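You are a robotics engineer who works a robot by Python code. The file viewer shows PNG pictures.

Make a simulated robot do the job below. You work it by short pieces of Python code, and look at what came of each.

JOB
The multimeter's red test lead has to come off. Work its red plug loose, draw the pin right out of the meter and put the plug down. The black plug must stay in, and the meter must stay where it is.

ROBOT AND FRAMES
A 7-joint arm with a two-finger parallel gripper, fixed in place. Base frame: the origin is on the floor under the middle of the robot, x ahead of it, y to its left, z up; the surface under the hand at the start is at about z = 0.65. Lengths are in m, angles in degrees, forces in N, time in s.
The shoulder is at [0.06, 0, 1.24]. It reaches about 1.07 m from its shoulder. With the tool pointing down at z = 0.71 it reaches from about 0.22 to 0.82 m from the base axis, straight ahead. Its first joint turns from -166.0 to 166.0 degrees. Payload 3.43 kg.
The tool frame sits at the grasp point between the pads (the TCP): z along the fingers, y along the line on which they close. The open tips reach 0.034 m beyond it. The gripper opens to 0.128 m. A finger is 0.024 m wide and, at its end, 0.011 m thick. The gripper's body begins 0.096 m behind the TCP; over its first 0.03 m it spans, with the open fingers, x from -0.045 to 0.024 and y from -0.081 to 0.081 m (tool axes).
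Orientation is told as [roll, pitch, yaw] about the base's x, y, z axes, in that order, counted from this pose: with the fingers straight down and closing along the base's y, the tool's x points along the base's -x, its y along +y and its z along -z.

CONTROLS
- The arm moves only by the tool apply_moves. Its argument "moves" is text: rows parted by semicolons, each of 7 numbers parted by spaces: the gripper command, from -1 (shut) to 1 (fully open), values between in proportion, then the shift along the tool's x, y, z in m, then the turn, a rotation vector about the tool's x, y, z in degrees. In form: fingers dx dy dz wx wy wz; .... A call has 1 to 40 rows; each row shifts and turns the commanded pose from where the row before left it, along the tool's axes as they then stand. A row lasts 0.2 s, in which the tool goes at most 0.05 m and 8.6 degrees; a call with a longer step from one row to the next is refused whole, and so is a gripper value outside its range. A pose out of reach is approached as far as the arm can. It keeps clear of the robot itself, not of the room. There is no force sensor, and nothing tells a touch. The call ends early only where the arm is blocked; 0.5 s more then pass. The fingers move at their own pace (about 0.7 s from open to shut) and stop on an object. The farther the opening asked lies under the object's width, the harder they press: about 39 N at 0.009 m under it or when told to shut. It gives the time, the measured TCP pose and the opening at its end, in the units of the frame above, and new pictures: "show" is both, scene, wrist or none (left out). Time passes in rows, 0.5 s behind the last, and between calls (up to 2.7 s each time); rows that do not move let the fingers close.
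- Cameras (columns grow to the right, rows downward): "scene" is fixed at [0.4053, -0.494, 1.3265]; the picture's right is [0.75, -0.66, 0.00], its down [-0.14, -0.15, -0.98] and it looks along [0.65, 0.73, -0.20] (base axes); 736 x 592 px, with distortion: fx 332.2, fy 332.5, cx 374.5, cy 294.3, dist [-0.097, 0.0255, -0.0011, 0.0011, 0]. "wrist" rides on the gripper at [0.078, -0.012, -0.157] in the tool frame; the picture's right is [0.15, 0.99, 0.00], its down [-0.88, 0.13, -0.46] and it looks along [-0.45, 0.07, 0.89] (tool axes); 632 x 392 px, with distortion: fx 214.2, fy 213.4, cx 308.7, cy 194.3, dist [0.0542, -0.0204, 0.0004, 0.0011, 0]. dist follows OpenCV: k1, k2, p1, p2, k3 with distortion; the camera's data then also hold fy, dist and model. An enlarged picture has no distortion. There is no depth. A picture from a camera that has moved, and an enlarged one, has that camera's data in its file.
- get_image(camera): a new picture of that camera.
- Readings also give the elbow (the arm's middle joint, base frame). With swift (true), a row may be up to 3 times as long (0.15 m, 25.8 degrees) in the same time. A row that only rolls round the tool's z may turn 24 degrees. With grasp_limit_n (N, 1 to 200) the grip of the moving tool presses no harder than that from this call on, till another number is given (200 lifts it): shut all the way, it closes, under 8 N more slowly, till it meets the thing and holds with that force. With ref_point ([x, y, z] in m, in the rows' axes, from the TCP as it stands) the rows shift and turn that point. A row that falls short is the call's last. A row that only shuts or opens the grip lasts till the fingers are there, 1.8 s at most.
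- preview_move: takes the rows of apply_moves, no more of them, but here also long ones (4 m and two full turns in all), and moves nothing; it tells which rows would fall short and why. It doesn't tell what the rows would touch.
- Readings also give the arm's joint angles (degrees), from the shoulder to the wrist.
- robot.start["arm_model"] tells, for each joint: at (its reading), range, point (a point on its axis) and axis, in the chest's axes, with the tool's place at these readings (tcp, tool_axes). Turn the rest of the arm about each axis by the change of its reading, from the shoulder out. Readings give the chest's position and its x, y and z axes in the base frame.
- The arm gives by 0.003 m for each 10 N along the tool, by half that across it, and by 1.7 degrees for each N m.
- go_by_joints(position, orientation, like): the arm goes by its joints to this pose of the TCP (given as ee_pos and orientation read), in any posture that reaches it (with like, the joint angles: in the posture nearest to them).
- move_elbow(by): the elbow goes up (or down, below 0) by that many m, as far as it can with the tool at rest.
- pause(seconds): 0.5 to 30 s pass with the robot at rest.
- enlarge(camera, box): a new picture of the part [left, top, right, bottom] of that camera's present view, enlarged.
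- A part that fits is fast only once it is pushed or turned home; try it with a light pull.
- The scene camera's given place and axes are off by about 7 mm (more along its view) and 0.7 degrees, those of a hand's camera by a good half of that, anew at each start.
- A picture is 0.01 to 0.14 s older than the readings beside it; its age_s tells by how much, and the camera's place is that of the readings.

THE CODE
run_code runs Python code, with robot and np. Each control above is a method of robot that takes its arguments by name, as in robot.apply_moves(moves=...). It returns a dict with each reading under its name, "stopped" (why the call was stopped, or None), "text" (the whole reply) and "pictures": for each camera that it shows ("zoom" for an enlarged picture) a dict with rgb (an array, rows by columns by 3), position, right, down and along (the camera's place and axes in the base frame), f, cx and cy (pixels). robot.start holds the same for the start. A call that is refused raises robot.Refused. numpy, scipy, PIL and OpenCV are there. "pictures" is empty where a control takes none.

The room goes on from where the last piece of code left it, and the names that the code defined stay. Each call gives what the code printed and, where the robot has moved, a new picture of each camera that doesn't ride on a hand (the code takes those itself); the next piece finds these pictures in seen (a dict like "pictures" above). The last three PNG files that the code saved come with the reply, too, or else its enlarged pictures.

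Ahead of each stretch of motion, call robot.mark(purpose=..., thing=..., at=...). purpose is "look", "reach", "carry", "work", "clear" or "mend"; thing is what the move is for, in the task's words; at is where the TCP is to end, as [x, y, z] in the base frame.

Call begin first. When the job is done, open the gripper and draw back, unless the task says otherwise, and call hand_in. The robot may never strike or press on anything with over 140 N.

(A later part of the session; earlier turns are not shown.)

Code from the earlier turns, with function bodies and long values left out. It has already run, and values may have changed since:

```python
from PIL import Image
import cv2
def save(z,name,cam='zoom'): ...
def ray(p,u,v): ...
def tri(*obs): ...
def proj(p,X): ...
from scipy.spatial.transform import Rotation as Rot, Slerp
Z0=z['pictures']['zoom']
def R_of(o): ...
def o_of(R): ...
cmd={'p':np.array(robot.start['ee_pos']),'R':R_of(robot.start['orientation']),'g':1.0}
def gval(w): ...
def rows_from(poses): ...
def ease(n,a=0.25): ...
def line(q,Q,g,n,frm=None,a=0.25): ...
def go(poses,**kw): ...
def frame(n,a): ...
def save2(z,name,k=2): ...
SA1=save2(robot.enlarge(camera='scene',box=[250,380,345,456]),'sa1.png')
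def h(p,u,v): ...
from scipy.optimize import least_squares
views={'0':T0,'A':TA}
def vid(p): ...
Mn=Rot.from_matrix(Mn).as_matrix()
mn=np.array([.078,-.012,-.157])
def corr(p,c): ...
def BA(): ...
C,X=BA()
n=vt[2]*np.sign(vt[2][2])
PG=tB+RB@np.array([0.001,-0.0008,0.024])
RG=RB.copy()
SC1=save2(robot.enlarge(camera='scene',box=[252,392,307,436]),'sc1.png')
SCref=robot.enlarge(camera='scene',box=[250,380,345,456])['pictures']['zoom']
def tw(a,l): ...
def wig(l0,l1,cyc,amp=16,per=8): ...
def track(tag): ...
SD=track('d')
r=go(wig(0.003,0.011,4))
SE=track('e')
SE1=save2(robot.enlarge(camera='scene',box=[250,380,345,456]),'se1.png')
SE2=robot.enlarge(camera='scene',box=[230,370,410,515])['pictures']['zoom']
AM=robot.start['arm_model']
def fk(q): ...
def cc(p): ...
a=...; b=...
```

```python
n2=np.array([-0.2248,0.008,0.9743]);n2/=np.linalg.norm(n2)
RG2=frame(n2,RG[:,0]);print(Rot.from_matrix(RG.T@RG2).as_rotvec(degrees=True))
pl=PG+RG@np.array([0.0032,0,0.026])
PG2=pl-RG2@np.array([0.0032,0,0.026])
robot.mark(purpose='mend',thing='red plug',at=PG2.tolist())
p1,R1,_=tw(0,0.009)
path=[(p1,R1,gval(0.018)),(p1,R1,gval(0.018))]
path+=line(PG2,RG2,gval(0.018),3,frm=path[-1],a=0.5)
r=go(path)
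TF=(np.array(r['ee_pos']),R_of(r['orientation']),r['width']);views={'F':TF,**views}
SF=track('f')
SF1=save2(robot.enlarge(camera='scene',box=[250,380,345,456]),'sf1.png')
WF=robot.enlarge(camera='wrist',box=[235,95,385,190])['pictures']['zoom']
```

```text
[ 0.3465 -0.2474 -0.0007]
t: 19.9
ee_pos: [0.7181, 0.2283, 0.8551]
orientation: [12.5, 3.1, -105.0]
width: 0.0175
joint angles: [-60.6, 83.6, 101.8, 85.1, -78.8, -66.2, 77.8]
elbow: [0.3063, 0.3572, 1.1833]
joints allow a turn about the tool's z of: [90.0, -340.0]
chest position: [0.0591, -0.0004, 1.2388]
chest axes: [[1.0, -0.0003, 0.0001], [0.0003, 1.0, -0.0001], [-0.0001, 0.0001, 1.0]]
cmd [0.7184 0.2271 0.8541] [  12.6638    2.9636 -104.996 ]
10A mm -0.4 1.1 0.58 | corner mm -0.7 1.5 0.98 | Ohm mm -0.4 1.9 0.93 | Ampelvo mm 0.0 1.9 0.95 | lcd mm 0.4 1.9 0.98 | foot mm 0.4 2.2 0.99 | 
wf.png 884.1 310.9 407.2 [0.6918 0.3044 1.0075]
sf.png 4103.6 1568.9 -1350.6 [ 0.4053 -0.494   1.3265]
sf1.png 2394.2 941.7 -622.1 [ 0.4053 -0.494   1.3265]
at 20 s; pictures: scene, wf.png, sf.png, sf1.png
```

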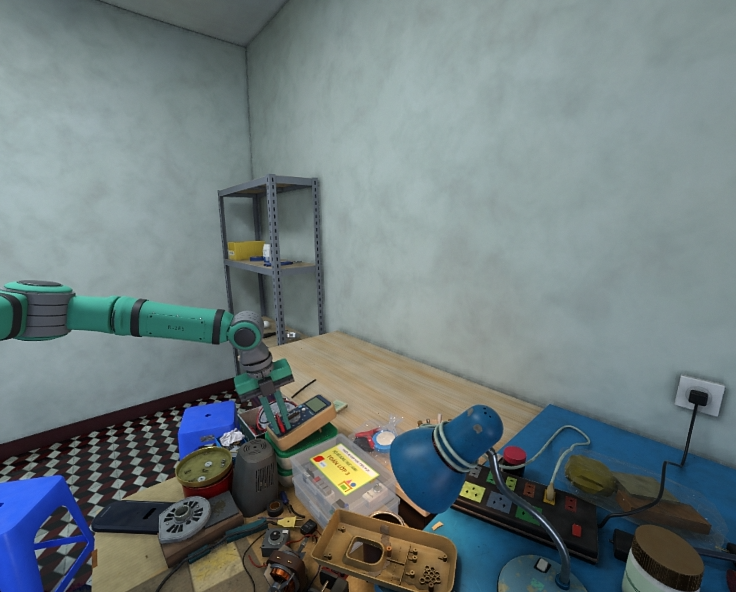

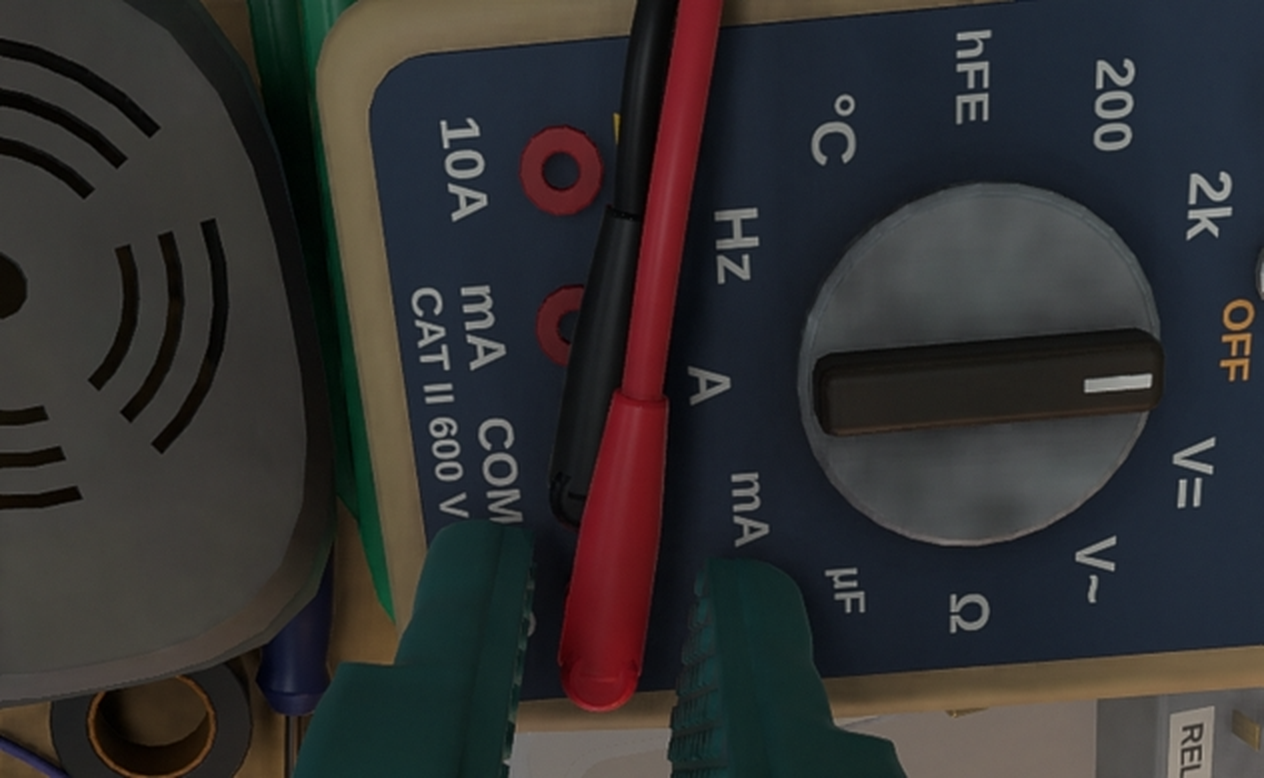

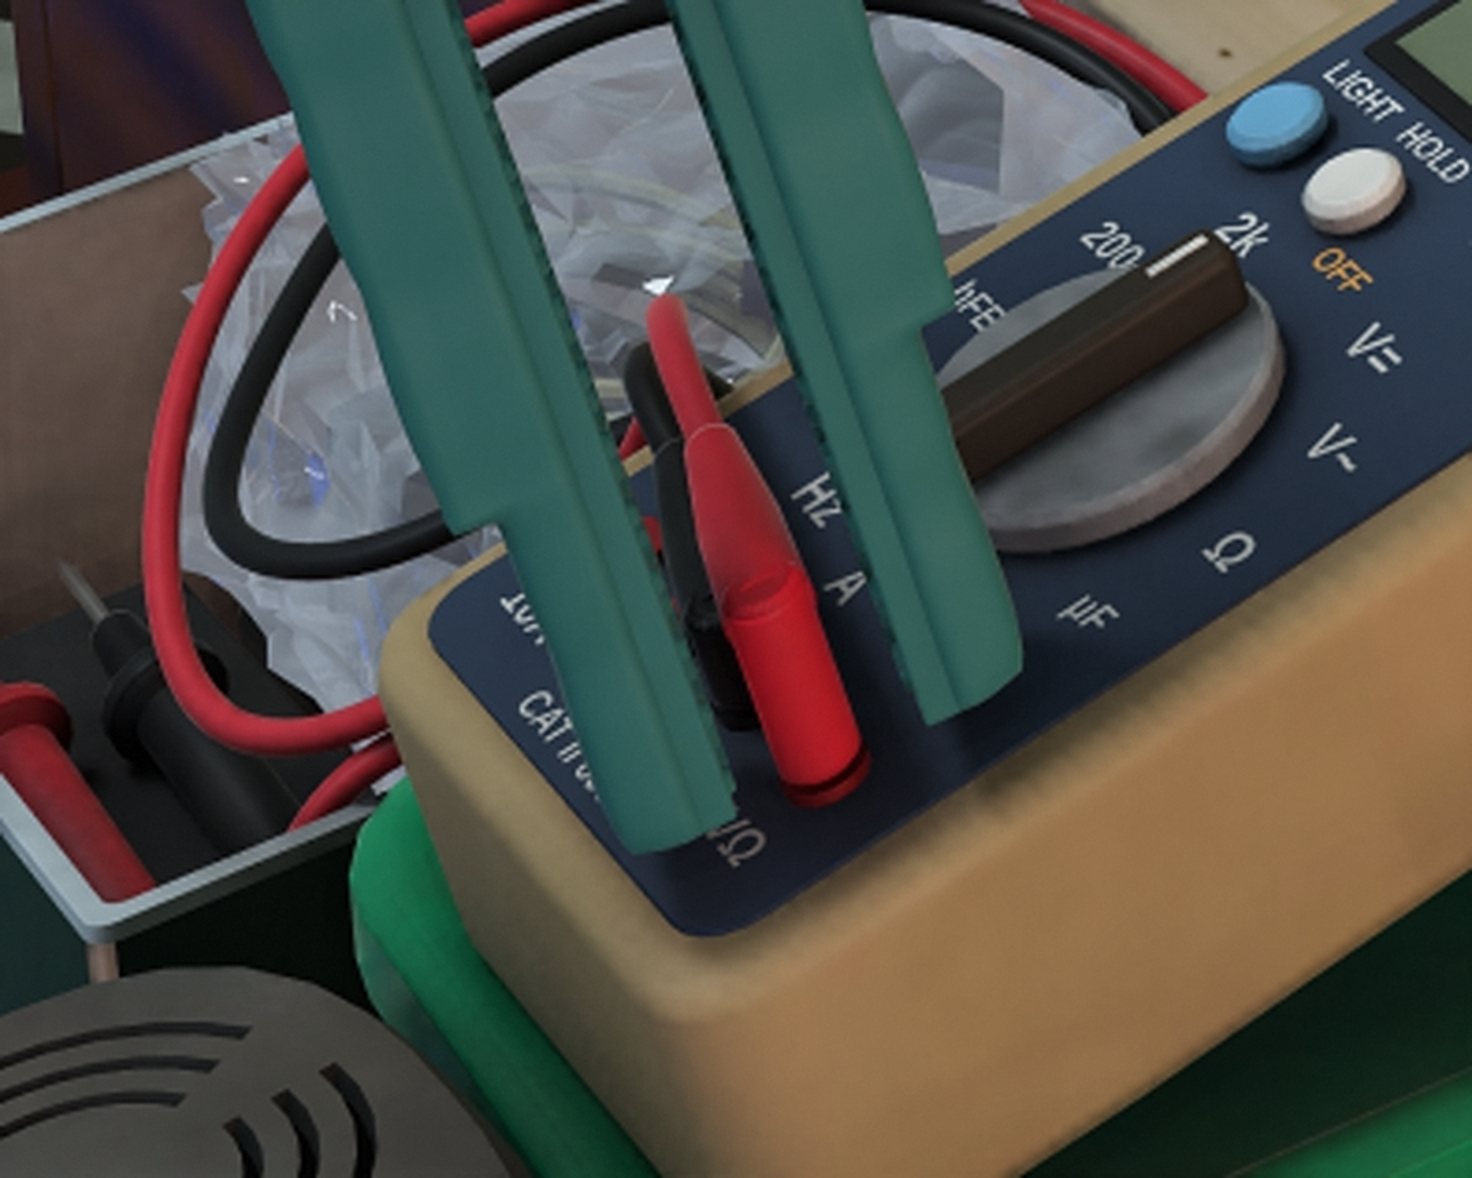

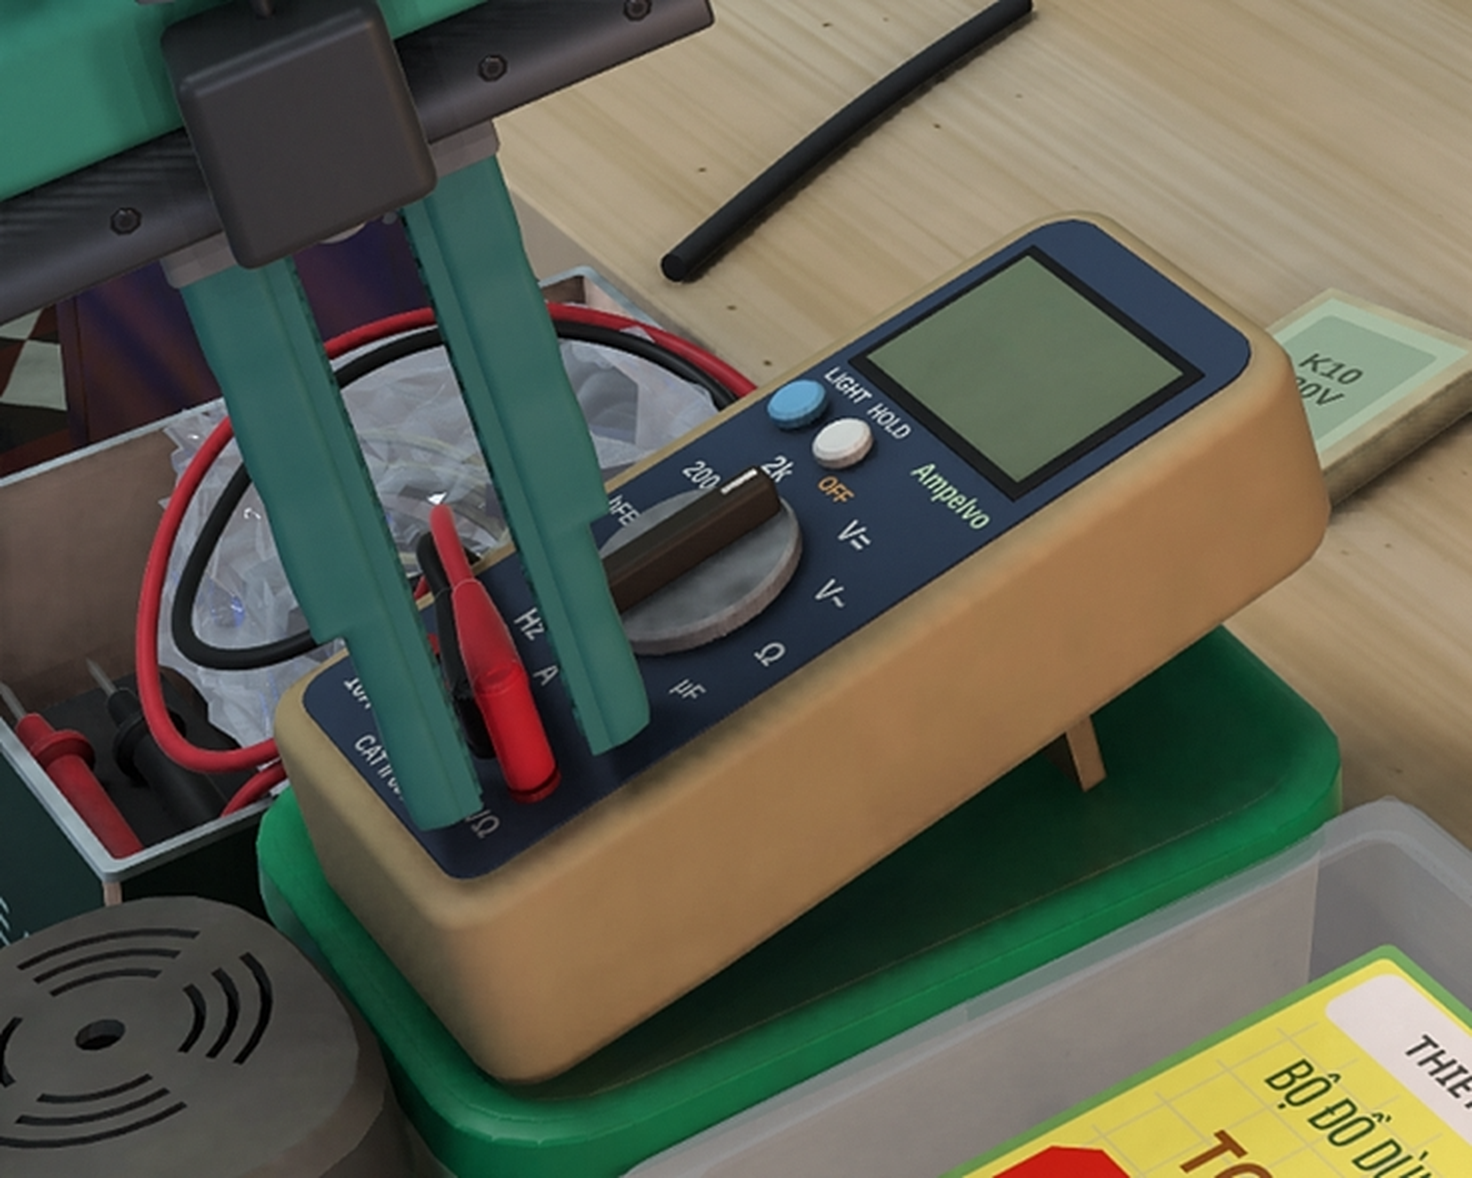

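```python
# refine hand pose F from fingertip corners in the scene + static dome; then meter pose from both views
def mk(e):
    c=dict(C);c['v']=dict(C['v']);c['v']['F']=e;return c
obsW={'10A':(561,170),'10At':(464,169),'Hz':(737,245),'C':(833,131),'mA':(750,509),'uF':(846,591),'Ohm':(969,612),'V=':(1193,472),'OFF':(1237,340),'mark':(1118,383),'redtop':(600,675),'redend':(641,400)}
obsS={'uF':(1088,613),'Ohm':(1229,551),'V=':(1374,349),'OFF':(1343,271),'mark':(1177,256),'redtop':(762,592),'redend':(712,429),'hold':(1354,186),'light':(1276,119)}
obsS1={'lcd1':(866,359),'lcd2':(1029,259),'lcd3':(1185,375),'lcd4':(1014,483)}
def resF(x):
    e=x[:6];c=mk(e);Rm=Rot.from_rotvec(x[9:12]).as_matrix();o=X['redtop']
    Y=lambda k:o+x[6:9]+Rm@(X[k]-o)
    w=corr(WF,c);s=corr(SF,c);s1=corr(SF1,c);out=[e[:3]/.0012,e[3:]/np.radians(.15)]
    for ob,p,p0 in((obsW,w,WF),(obsS,s,SF),(obsS1,s1,SF1)):
        for k,uv in ob.items(): out.append((proj(p,Y(k))-h(p0,*uv)[1:])/(2.5 if k.startswith('red') else 1))
    t,R,wd=TF;R=Rot.from_rotvec(e[3:]).as_matrix()@R
    for sy,uv in((-1,(736,815)),(1,(928,725))):
        out.append(proj(s,t+e[:3]+R@np.array([-.0116,sy*(wd/2+.001),.034]))-h(SF,*uv)[1:])
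    return np.concatenate(out)
s=least_squares(resF,np.zeros(12),x_scale=.001,loss='soft_l1');x=s.x;print(x[:9],np.degrees(x[9:]),np.sqrt(np.mean(s.fun**2)))
tF=TF[0]+x[:3];RF=Rot.from_rotvec(x[3:6]).as_matrix()@TF[1];Rm=Rot.from_rotvec(x[9:12]).as_matrix()
Y=lambda P:X['redtop']+x[6:9]+Rm@(P-X['redtop'])
sk=X['10A']+X['VO']-X['10At']
for k,P in (('top',X['redtop']),('end',X['redend']),('sock',sk),('blk',X['blktop'])): print(k,RF.T@(Y(P)-tF))
print('n tool',RF.T@Rm@n,'n',Rm@n,tF,o_of(RF))
```

```text
[ 0.0004 -0.0006 -0.0023  0.0003  0.0002 -0.0011 -0.0014 -0.0011 -0.0003] [-0.1371  0.064  -0.8576] 0.5811186016382351
top [ 0.0013 -0.0008  0.0202]
end [ 0.0313 -0.0006  0.0216]
sock [ 0.0003 -0.0004  0.043 ]
blk [ 0.0172 -0.0059  0.0307]
n tool [ 0.0044 -0.0014 -1.    ] n [-0.2228  0.0097  0.9748] [0.7185 0.2277 0.8528] [  12.4862    3.1115 -105.0641]
at 20 s; pictures: none, as the robot has not moved
```

```python
cmd['p'],cmd['R']=tF.copy(),RF.copy()
RG=RF.copy();nG=-RG[:,2]
PG=tF+RG@np.array([-0.0024,-0.0006,0.0]);piv=PG+RG@np.array([0.003,0,0])
robot.mark(purpose='mend',thing='red plug',at=PG.tolist())
r=go([(PG,RG,gval(0.0165)),(PG,RG,gval(0.0165)),(PG,RG,-1.0)],grasp_limit_n=200)
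BOX=[255,390,335,454]
def grab(): return robot.enlarge(camera='scene',box=BOX)['pictures']['zoom']
REF=grab();cR=corr(REF,C)
feat={'corner':np.array([0.7105,0.2185,0.8055]),'Ohm':Y(X['Ohm']),'hold':Y(X['hold']),'lcd4':Y(X['lcd4'])}
def shift(a,b,u,v,w=16,s=45):
    u,v=int(round(u)),int(round(v))
    a=np.pad(a,80,mode='edge');b=np.pad(b,80,mode='edge');u+=80;v+=80
    m=cv2.matchTemplate(b[v-w-s:v+w+s+1,u-w-s:u+w+s+1],a[v-w:v+w+1,u-w:u+w+1],cv2.TM_CCOEFF_NORMED)
    _,sc,_,(x,y)=cv2.minMaxLoc(m);dx=dy=0
    if 0<x<2*s and 0<y<2*s:
        dx=.5*(m[y,x-1]-m[y,x+1])/(m[y,x-1]-2*m[y,x]+m[y,x+1]);dy=.5*(m[y-1,x]-m[y+1,x])/(m[y-1,x]-2*m[y,x]+m[y+1,x])
    return np.array([x+dx-s,y+dy-s]),sc
def mon(p=None):
    p=p or grab();a=cv2.cvtColor(REF['rgb'],cv2.COLOR_RGB2GRAY);b=cv2.cvtColor(p['rgb'],cv2.COLOR_RGB2GRAY);mx=0;t=''
    for k,P in feat.items():
        d,sc=shift(a,b,*proj(cR,P));d=d*850/p['f'];mx=max(mx,np.linalg.norm(d));t+='%s %.1f %.1f (%.2f) | '%(k,*d,sc)
    print(t);return mx,p
def goq(poses,**kw):
    r=robot.apply_moves(moves=rows_from(poses),**kw);cmd['p'],cmd['R'],cmd['g']=poses[-1]
    print('t',r['t'],'w',r['width'],'yaw',r['chest axes'][0][1],'off',cmd['R'].T@(np.array(r['ee_pos'])-cmd['p']),r['stopped']);return r
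st={'a':0.,'l':0.}
def swing(a1,l1,k=3):
    a0,l0=st['a'],st['l'];st['a'],st['l']=a1,l1
    return [tw(a0+(a1-a0)*(1-np.cos(np.pi*(i+1)/k))/2,l0+(l1-l0)*(i+1)/k) for i in range(k)]
def crop(p): 
    u,v=proj(cR,Y(sk));u,v=int(u),int(v);return cv2.resize(p['rgb'][v-150:v+70,u-110:u+90],None,fx=2,fy=2,interpolation=cv2.INTER_CUBIC)
a=cv2.cvtColor(SF1['rgb'],cv2.COLOR_RGB2GRAY);b=cv2.cvtColor(robot.enlarge(camera='scene',box=[250,380,345,456])['pictures']['zoom']['rgb'],cv2.COLOR_RGB2GRAY)
print('on closing',[shift(a,b,*uv)[0]*.37 for uv in((230,438),(385,326),(595,187))])
robot.mark(purpose='work',thing='red plug',at=tw(-18,0.0004)[0].tolist())
r=goq(swing(-18,0.0004,3));m,p=mon()
Image.fromarray(np.hstack([crop(REF),crop(p)])).save('strip.png')
WG=save2(robot.enlarge(camera='wrist',box=[235,95,385,190]),'wg.png')
```

```text
t: 20.9
ee_pos: [0.7154, 0.2261, 0.8527]
orientation: [12.4, 3.1, -104.9]
width: 0.0079
joint angles: [-60.6, 83.6, 101.8, 85.5, -78.6, -66.3, 77.3]
elbow: [0.3048, 0.3542, 1.1845]
joints allow a turn about the tool's z of: [90.0, -340.0]
chest position: [0.0587, -0.0003, 1.2388]
chest axes: [[1.0, 0.001, 0.0001], [-0.001, 1.0, -0.0001], [-0.0001, 0.0001, 1.0]]
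cmd [0.7173 0.2256 0.8525] [  12.4862    3.1115 -105.0641]
on closing [array([-0.9099,  0.4307], dtype=float32), array([-0.6976,  0.442 ], dtype=float32), array([-0.2859,  0.5257], dtype=float32)]
t 22.2 w 0.0076 yaw 0.0001 off [-0.0014 -0.0006 -0.0001] None
corner 4.3 -0.0 (0.99) | Ohm -5.3 -6.8 (0.85) | hold 13.5 13.2 (0.54) | lcd4 -13.5 -12.9 (0.62) | 
wg.png 884.1 310.9 407.2 [0.6659 0.3006 1.0022]
at 22 s; pictures: scene, strip.png, wg.png
```

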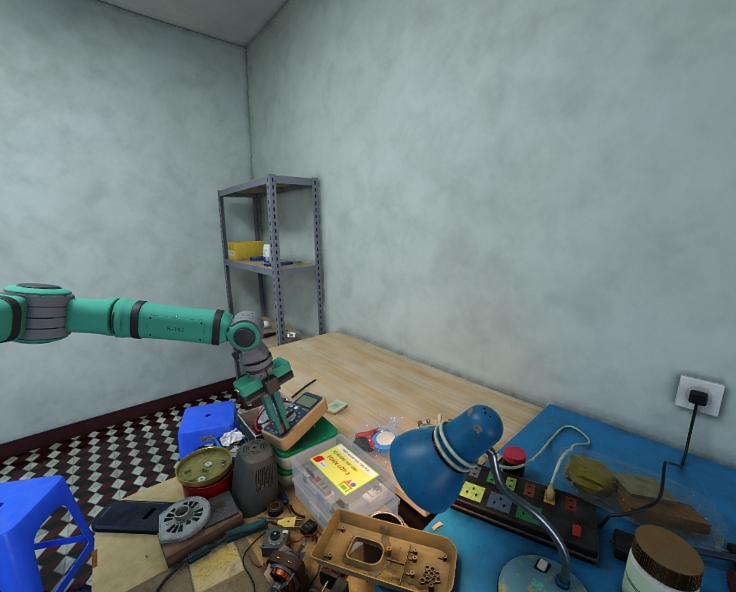

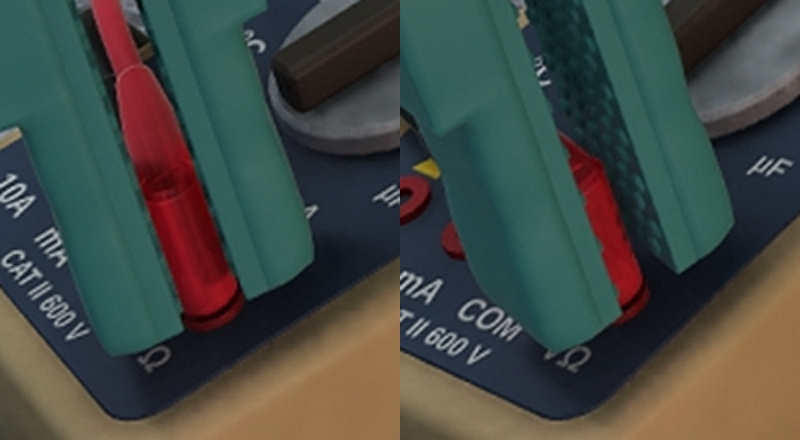

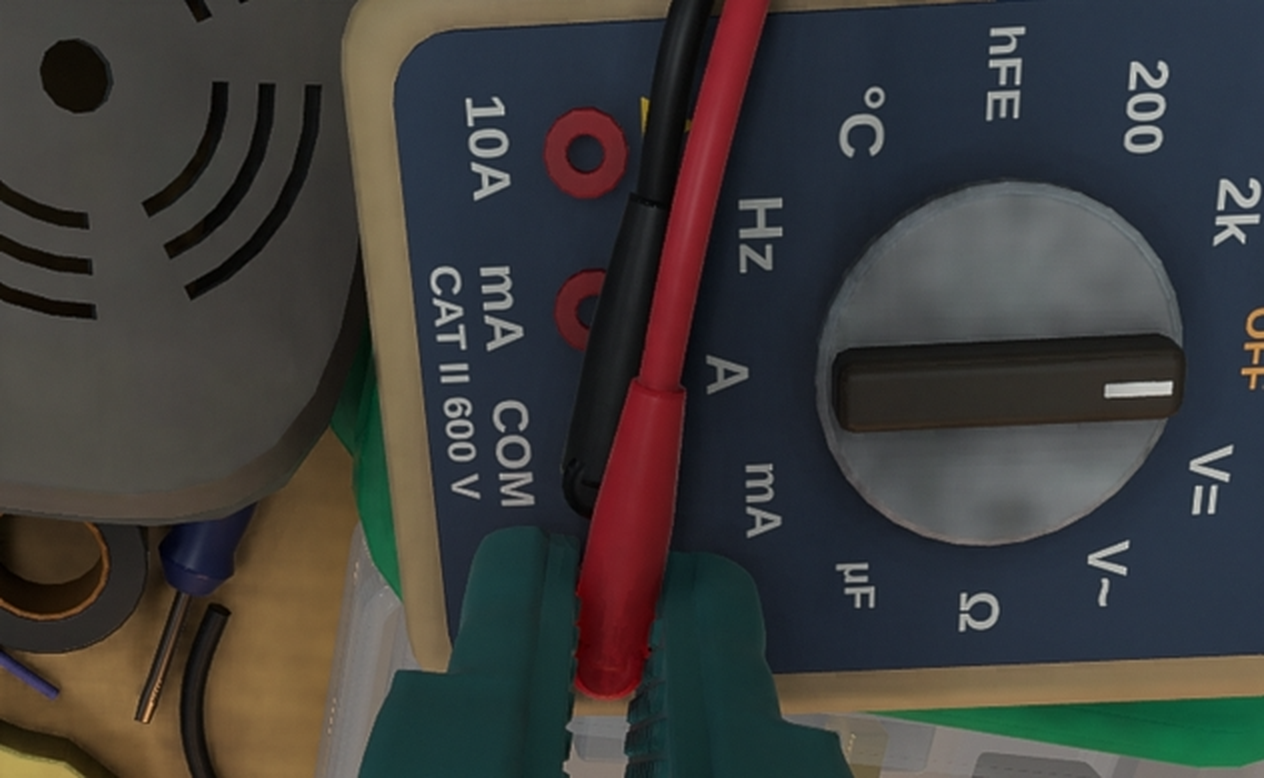

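```python
SG1=save2(robot.enlarge(camera='scene',box=[250,380,345,456]),'sg1.png')
SG2=robot.enlarge(camera='scene',box=[230,370,410,515])['pictures']['zoom']
a=cv2.cvtColor(SE2['rgb'],cv2.COLOR_RGB2GRAY);b=cv2.cvtColor(SG2['rgb'],cv2.COLOR_RGB2GRAY)
Image.fromarray(np.dstack([a,b,b])).resize((1472,1178),Image.LANCZOS).save('diff2.png')
WG2=save2(robot.enlarge(camera='wrist',box=[170,0,490,200]),'wg2.png')
print(r['text'])
```

```text
sg1.png 2394.2 941.7 -622.1 [ 0.4053 -0.494   1.3265]
wg2.png 427.3 276.3 377.9 [0.6659 0.3006 1.0022]
t: 22.2
ee_pos: [0.7176, 0.224, 0.8531]
orientation: [12.9, -0.8, -87.5]
width: 0.0076
joint angles: [-60.8, 82.8, 100.7, 85.7, -77.6, -67.1, 59.4]
elbow: [0.3046, 0.3587, 1.1767]
joints allow a turn about the tool's z of: [110.0, -330.0]
chest position: [0.0591, -0.0004, 1.2388]
chest axes: [[1.0, 0.0001, 0.0001], [-0.0001, 1.0, -0.0001], [-0.0001, 0.0001, 1.0]]
at 22 s; pictures: sg1.png, diff2.png, wg2.png
```

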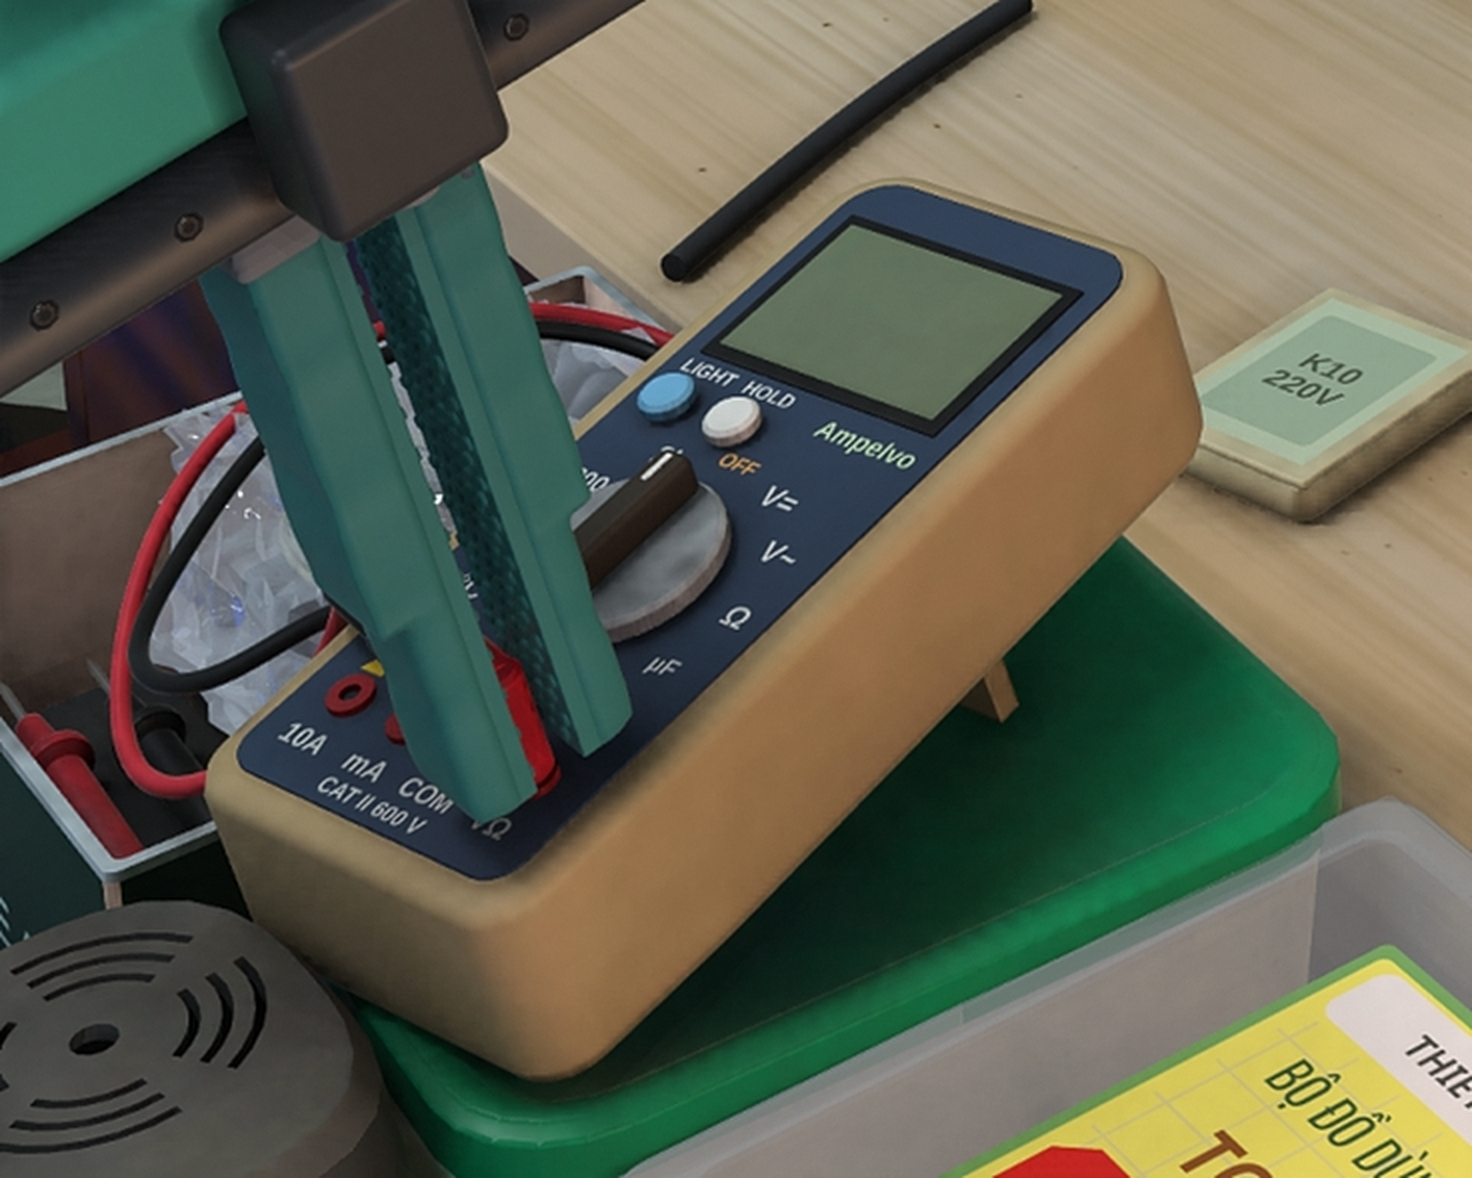

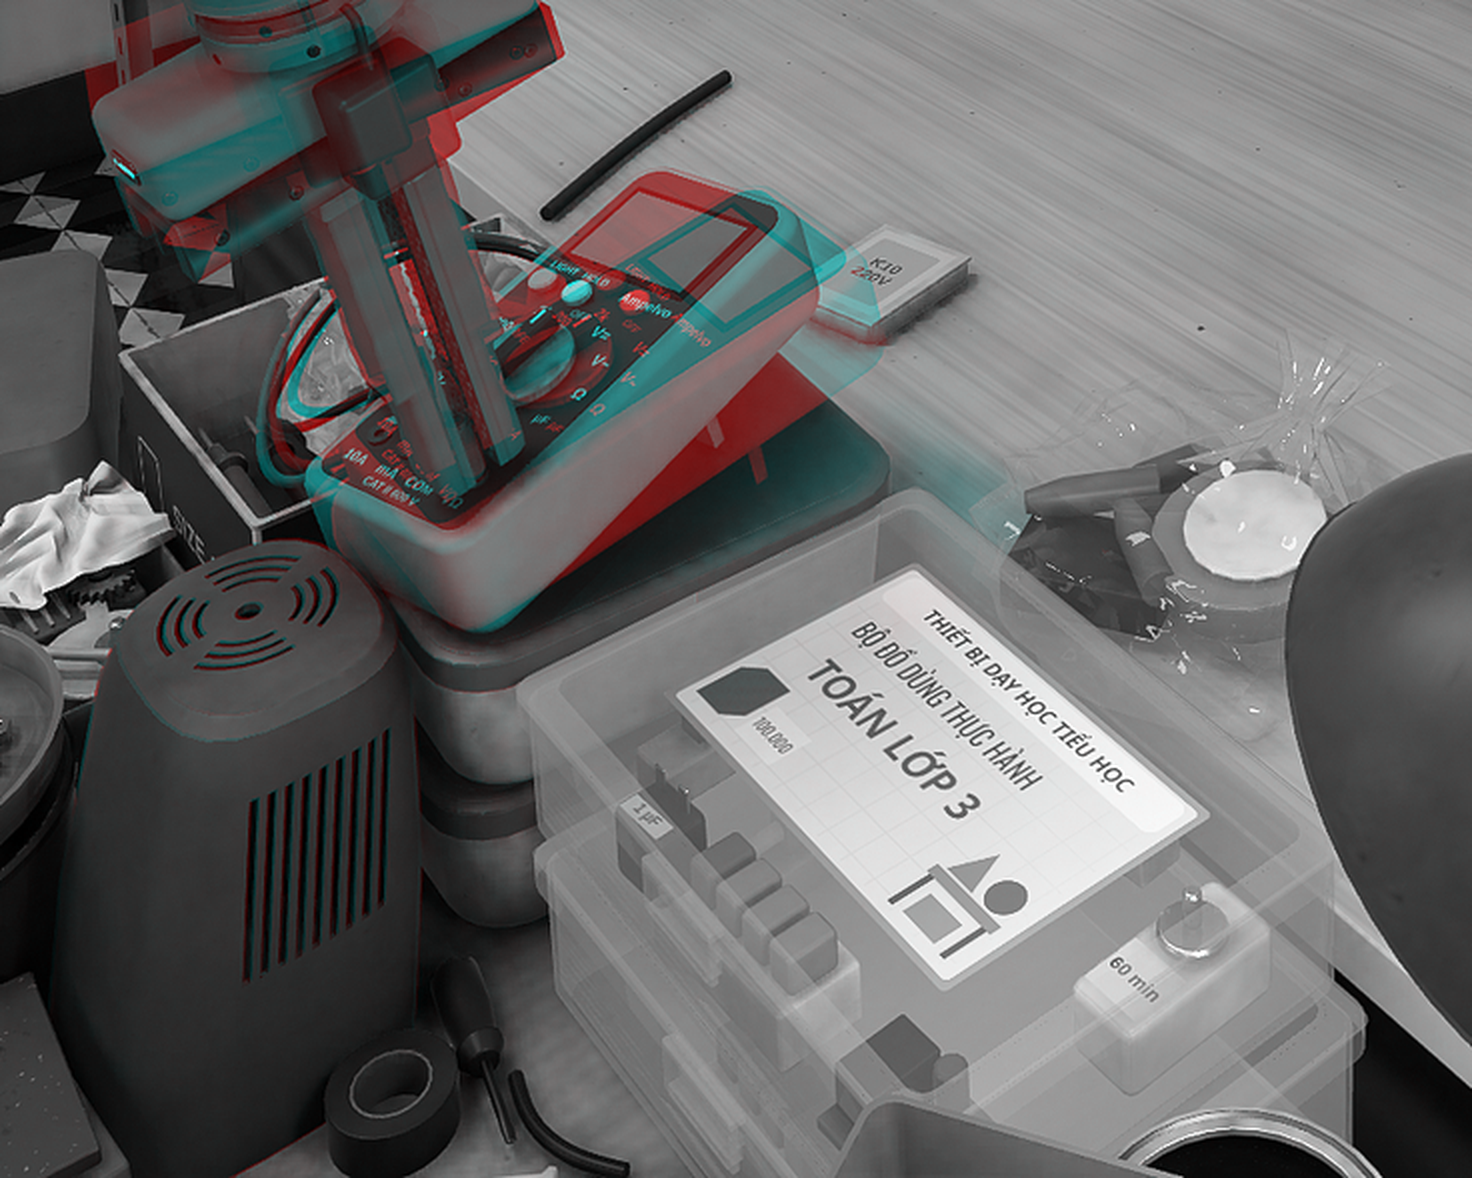

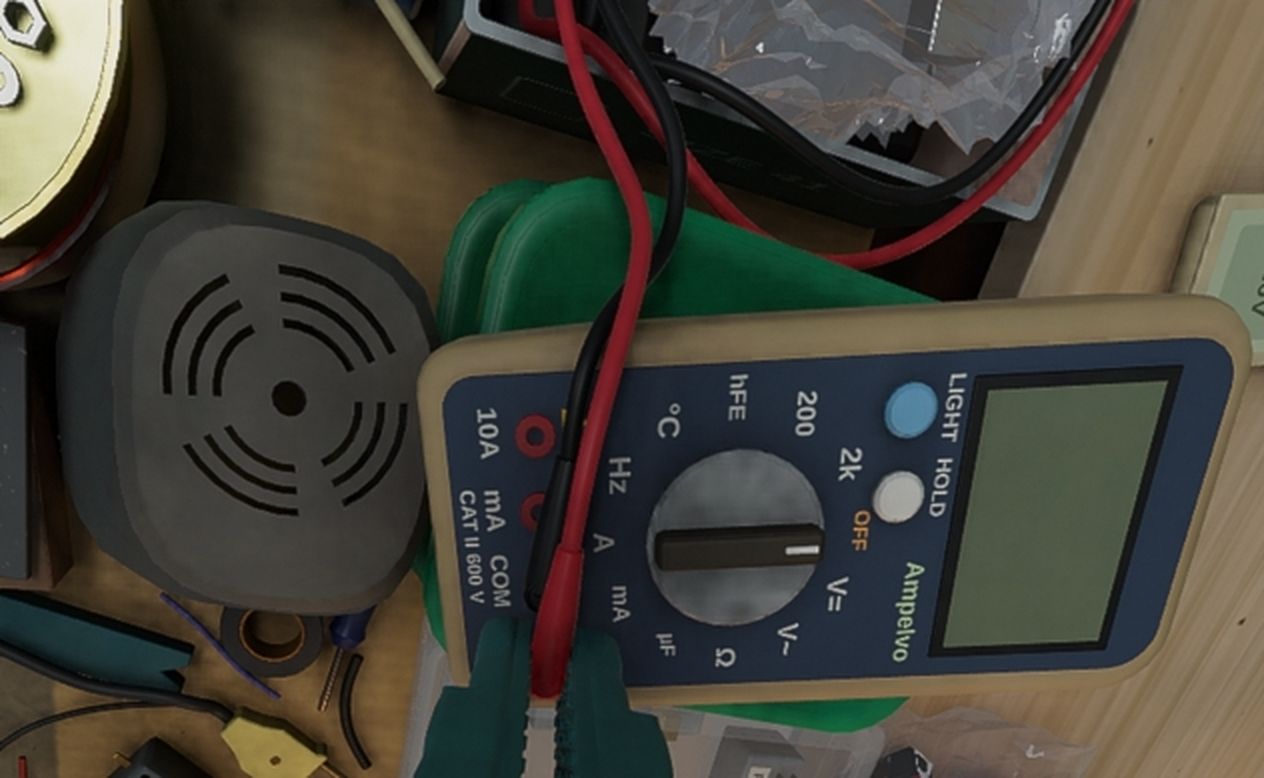

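```python
def fit(T,wobs,sobs,tips=()):
    views['now']=T
    def cw(p,e):
        q=dict(p);R=Rot.from_rotvec(e[3:]).as_matrix()@T[1]
        q['position']=T[0]+e[:3]+R@(mn+C['w'][:3]);q['right'],q['down'],q['along']=(R@Rot.from_rotvec(C['w'][3:]).as_matrix()@Mn).T
        return q
    def res(x):
        e=x[:6];Rm=Rot.from_rotvec(x[9:12]).as_matrix();Yy=lambda k:sk+x[6:9]+Rm@(X[k]-sk)
        out=[e[:3]/.0012,e[3:]/np.radians(.15)]
        for p,ob in wobs:
            q=cw(p,e)
            for k,uv in ob.items(): out.append((proj(q,Yy(k))-h(p,*uv)[1:]))
        for p,ob in sobs:
            q=corr(p,C)
            for k,uv in ob.items(): out.append((proj(q,Yy(k))-h(p,*uv)[1:]))
        return np.concatenate(out)
    s=least_squares(res,np.zeros(12),x_scale=.001,loss='soft_l1');x=s.x;del views['now']
    t=T[0]+x[:3];R=Rot.from_rotvec(x[3:6]).as_matrix()@T[1];Rm=Rot.from_rotvec(x[9:12]).as_matrix()
    print('socket shift',x[6:9],'meter rpy',Rot.from_matrix(Rm).as_euler('xyz',degrees=True),'rms',np.sqrt(np.mean(s.fun**2)))
    print('hand',t,o_of(R),'socket in tool',R.T@(sk+x[6:9]-t),'n in tool',R.T@Rm@n)
    return t,R,sk+x[6:9],Rm
TG=(np.array(r['ee_pos']),R_of(r['orientation']),r['width'])
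o=fit(TG,[(WG,{'10A':(585,153),'10At':(488,148),'Hz':(760,235),'C':(862,122),'mA':(763,500),'uF':(856,586),'Ohm':(979,611),'V=':(1211,480),'mark':(1138,389),'COM':(513,453)})],
 [(SG1,{'10A':(350,693),'10At':(303,739),'COM':(427,797),'uF':(663,667),'Ohm':(735,617),'V=':(780,500),'OFF':(740,465),'mark':(657,467),'lcd1':(719,343),'lcd2':(857,226),'lcd3':(1063,294),'lcd4':(931,421)})])
```

```text
socket shift [-0.002  -0.0026  0.0011] meter rpy [-2.3185 -0.6146 15.1501] rms 0.5215922500209386
hand [0.7175 0.2244 0.8538] [ 12.8965  -0.7696 -87.5459] socket in tool [0.0023 0.0002 0.0428] n in tool [-0.0222 -0.0155 -0.9996]
at 22 s; pictures: none, as the robot has not moved
```

```python
robot.mark(purpose='mend',thing='meter',at=tw(0,0.0004)[0].tolist())
r=goq(swing(-9,0.0004,3))
SH1=save2(robot.enlarge(camera='scene',box=[250,380,345,456]),'sh1.png')
WH=save2(robot.enlarge(camera='wrist',box=[235,95,385,190]),'wh.png')
```

```text
t 23.6 w 0.0076 yaw 0.0001 off [-0.0004 -0.      0.0003] None
sh1.png 2394.2 941.7 -622.1 [ 0.4053 -0.494   1.3265]
wh.png 884.1 310.9 407.2 [0.6783 0.3037 1.0041]
at 24 s; pictures: scene, sh1.png, wh.png
```

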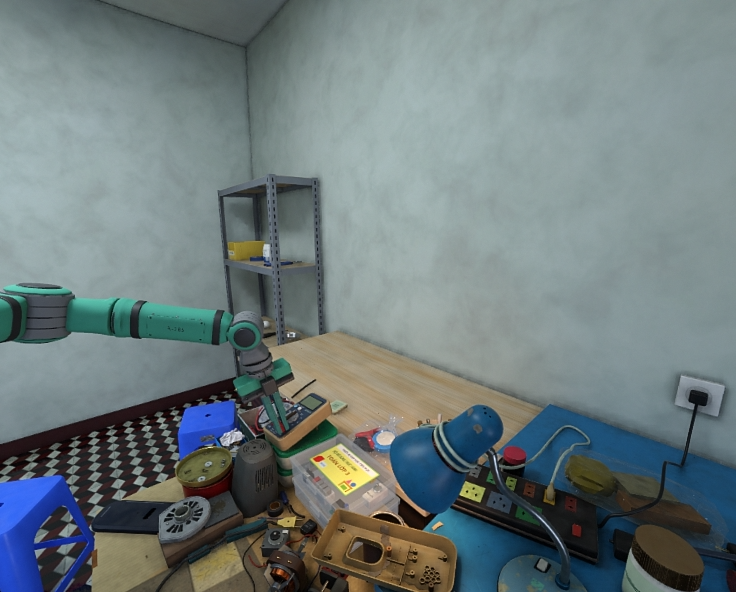

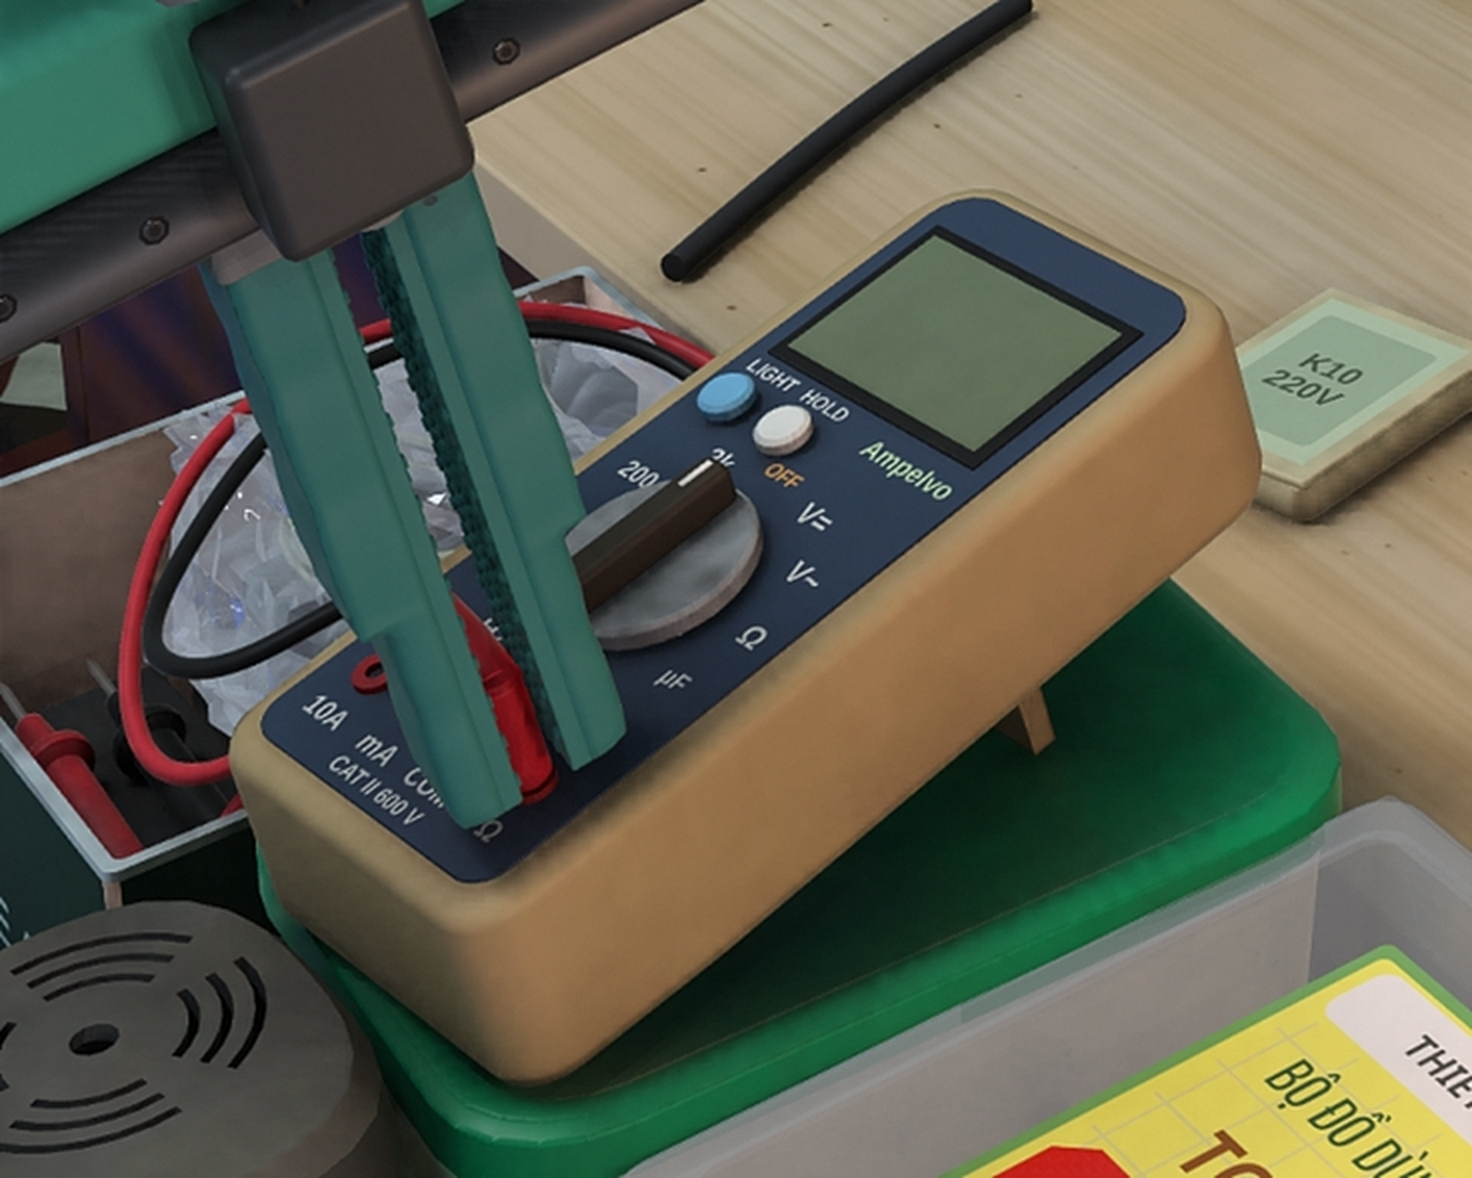

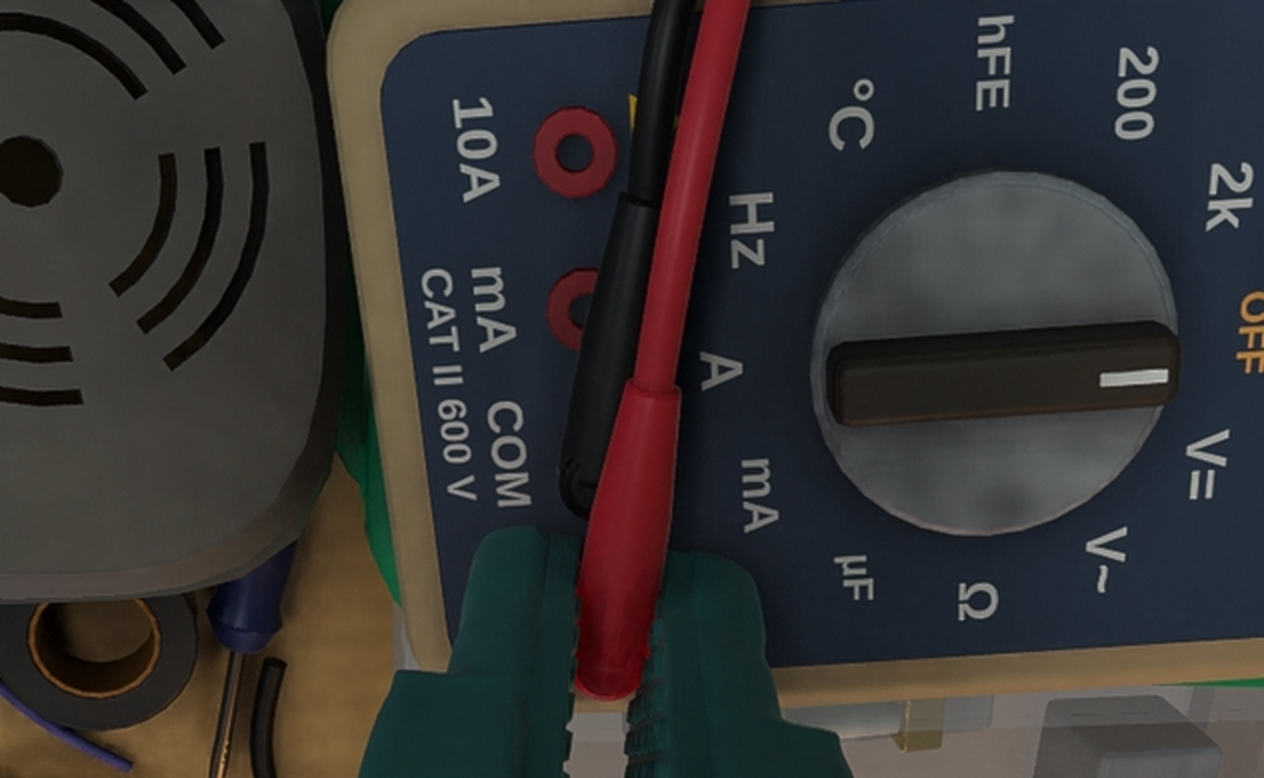

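```python
r=goq(swing(0,0.0004,3));m,p=mon()
SI1=save2(robot.enlarge(camera='scene',box=[250,380,345,456]),'si1.png')
WI=save2(robot.enlarge(camera='wrist',box=[235,95,385,190]),'wi.png')
a=cv2.cvtColor(SA1['rgb'],cv2.COLOR_RGB2GRAY);b=cv2.cvtColor(SI1['rgb'],cv2.COLOR_RGB2GRAY)
print('vs start',[shift(a,b,*uv)[0]*.37 for uv in((232,436),(385,322),(595,182))])
```

```text
t 25.4 w 0.0076 yaw 0.001 off [ 0.0011 -0.0017 -0.0019] None
corner 0.7 -0.6 (0.99) | Ohm 0.7 -0.5 (0.96) | hold 0.6 -0.4 (0.99) | lcd4 0.7 -0.5 (0.98) | 
si1.png 2394.2 941.7 -622.1 [ 0.4053 -0.494   1.3265]
wi.png 884.1 310.9 407.2 [0.69   0.3043 1.0086]
vs start [array([-1.055 ,  1.3531], dtype=float32), array([-0.4455,  1.578 ], dtype=float32), array([0.8009, 2.0026], dtype=float32)]
at 25 s; pictures: scene, si1.png, wi.png
```

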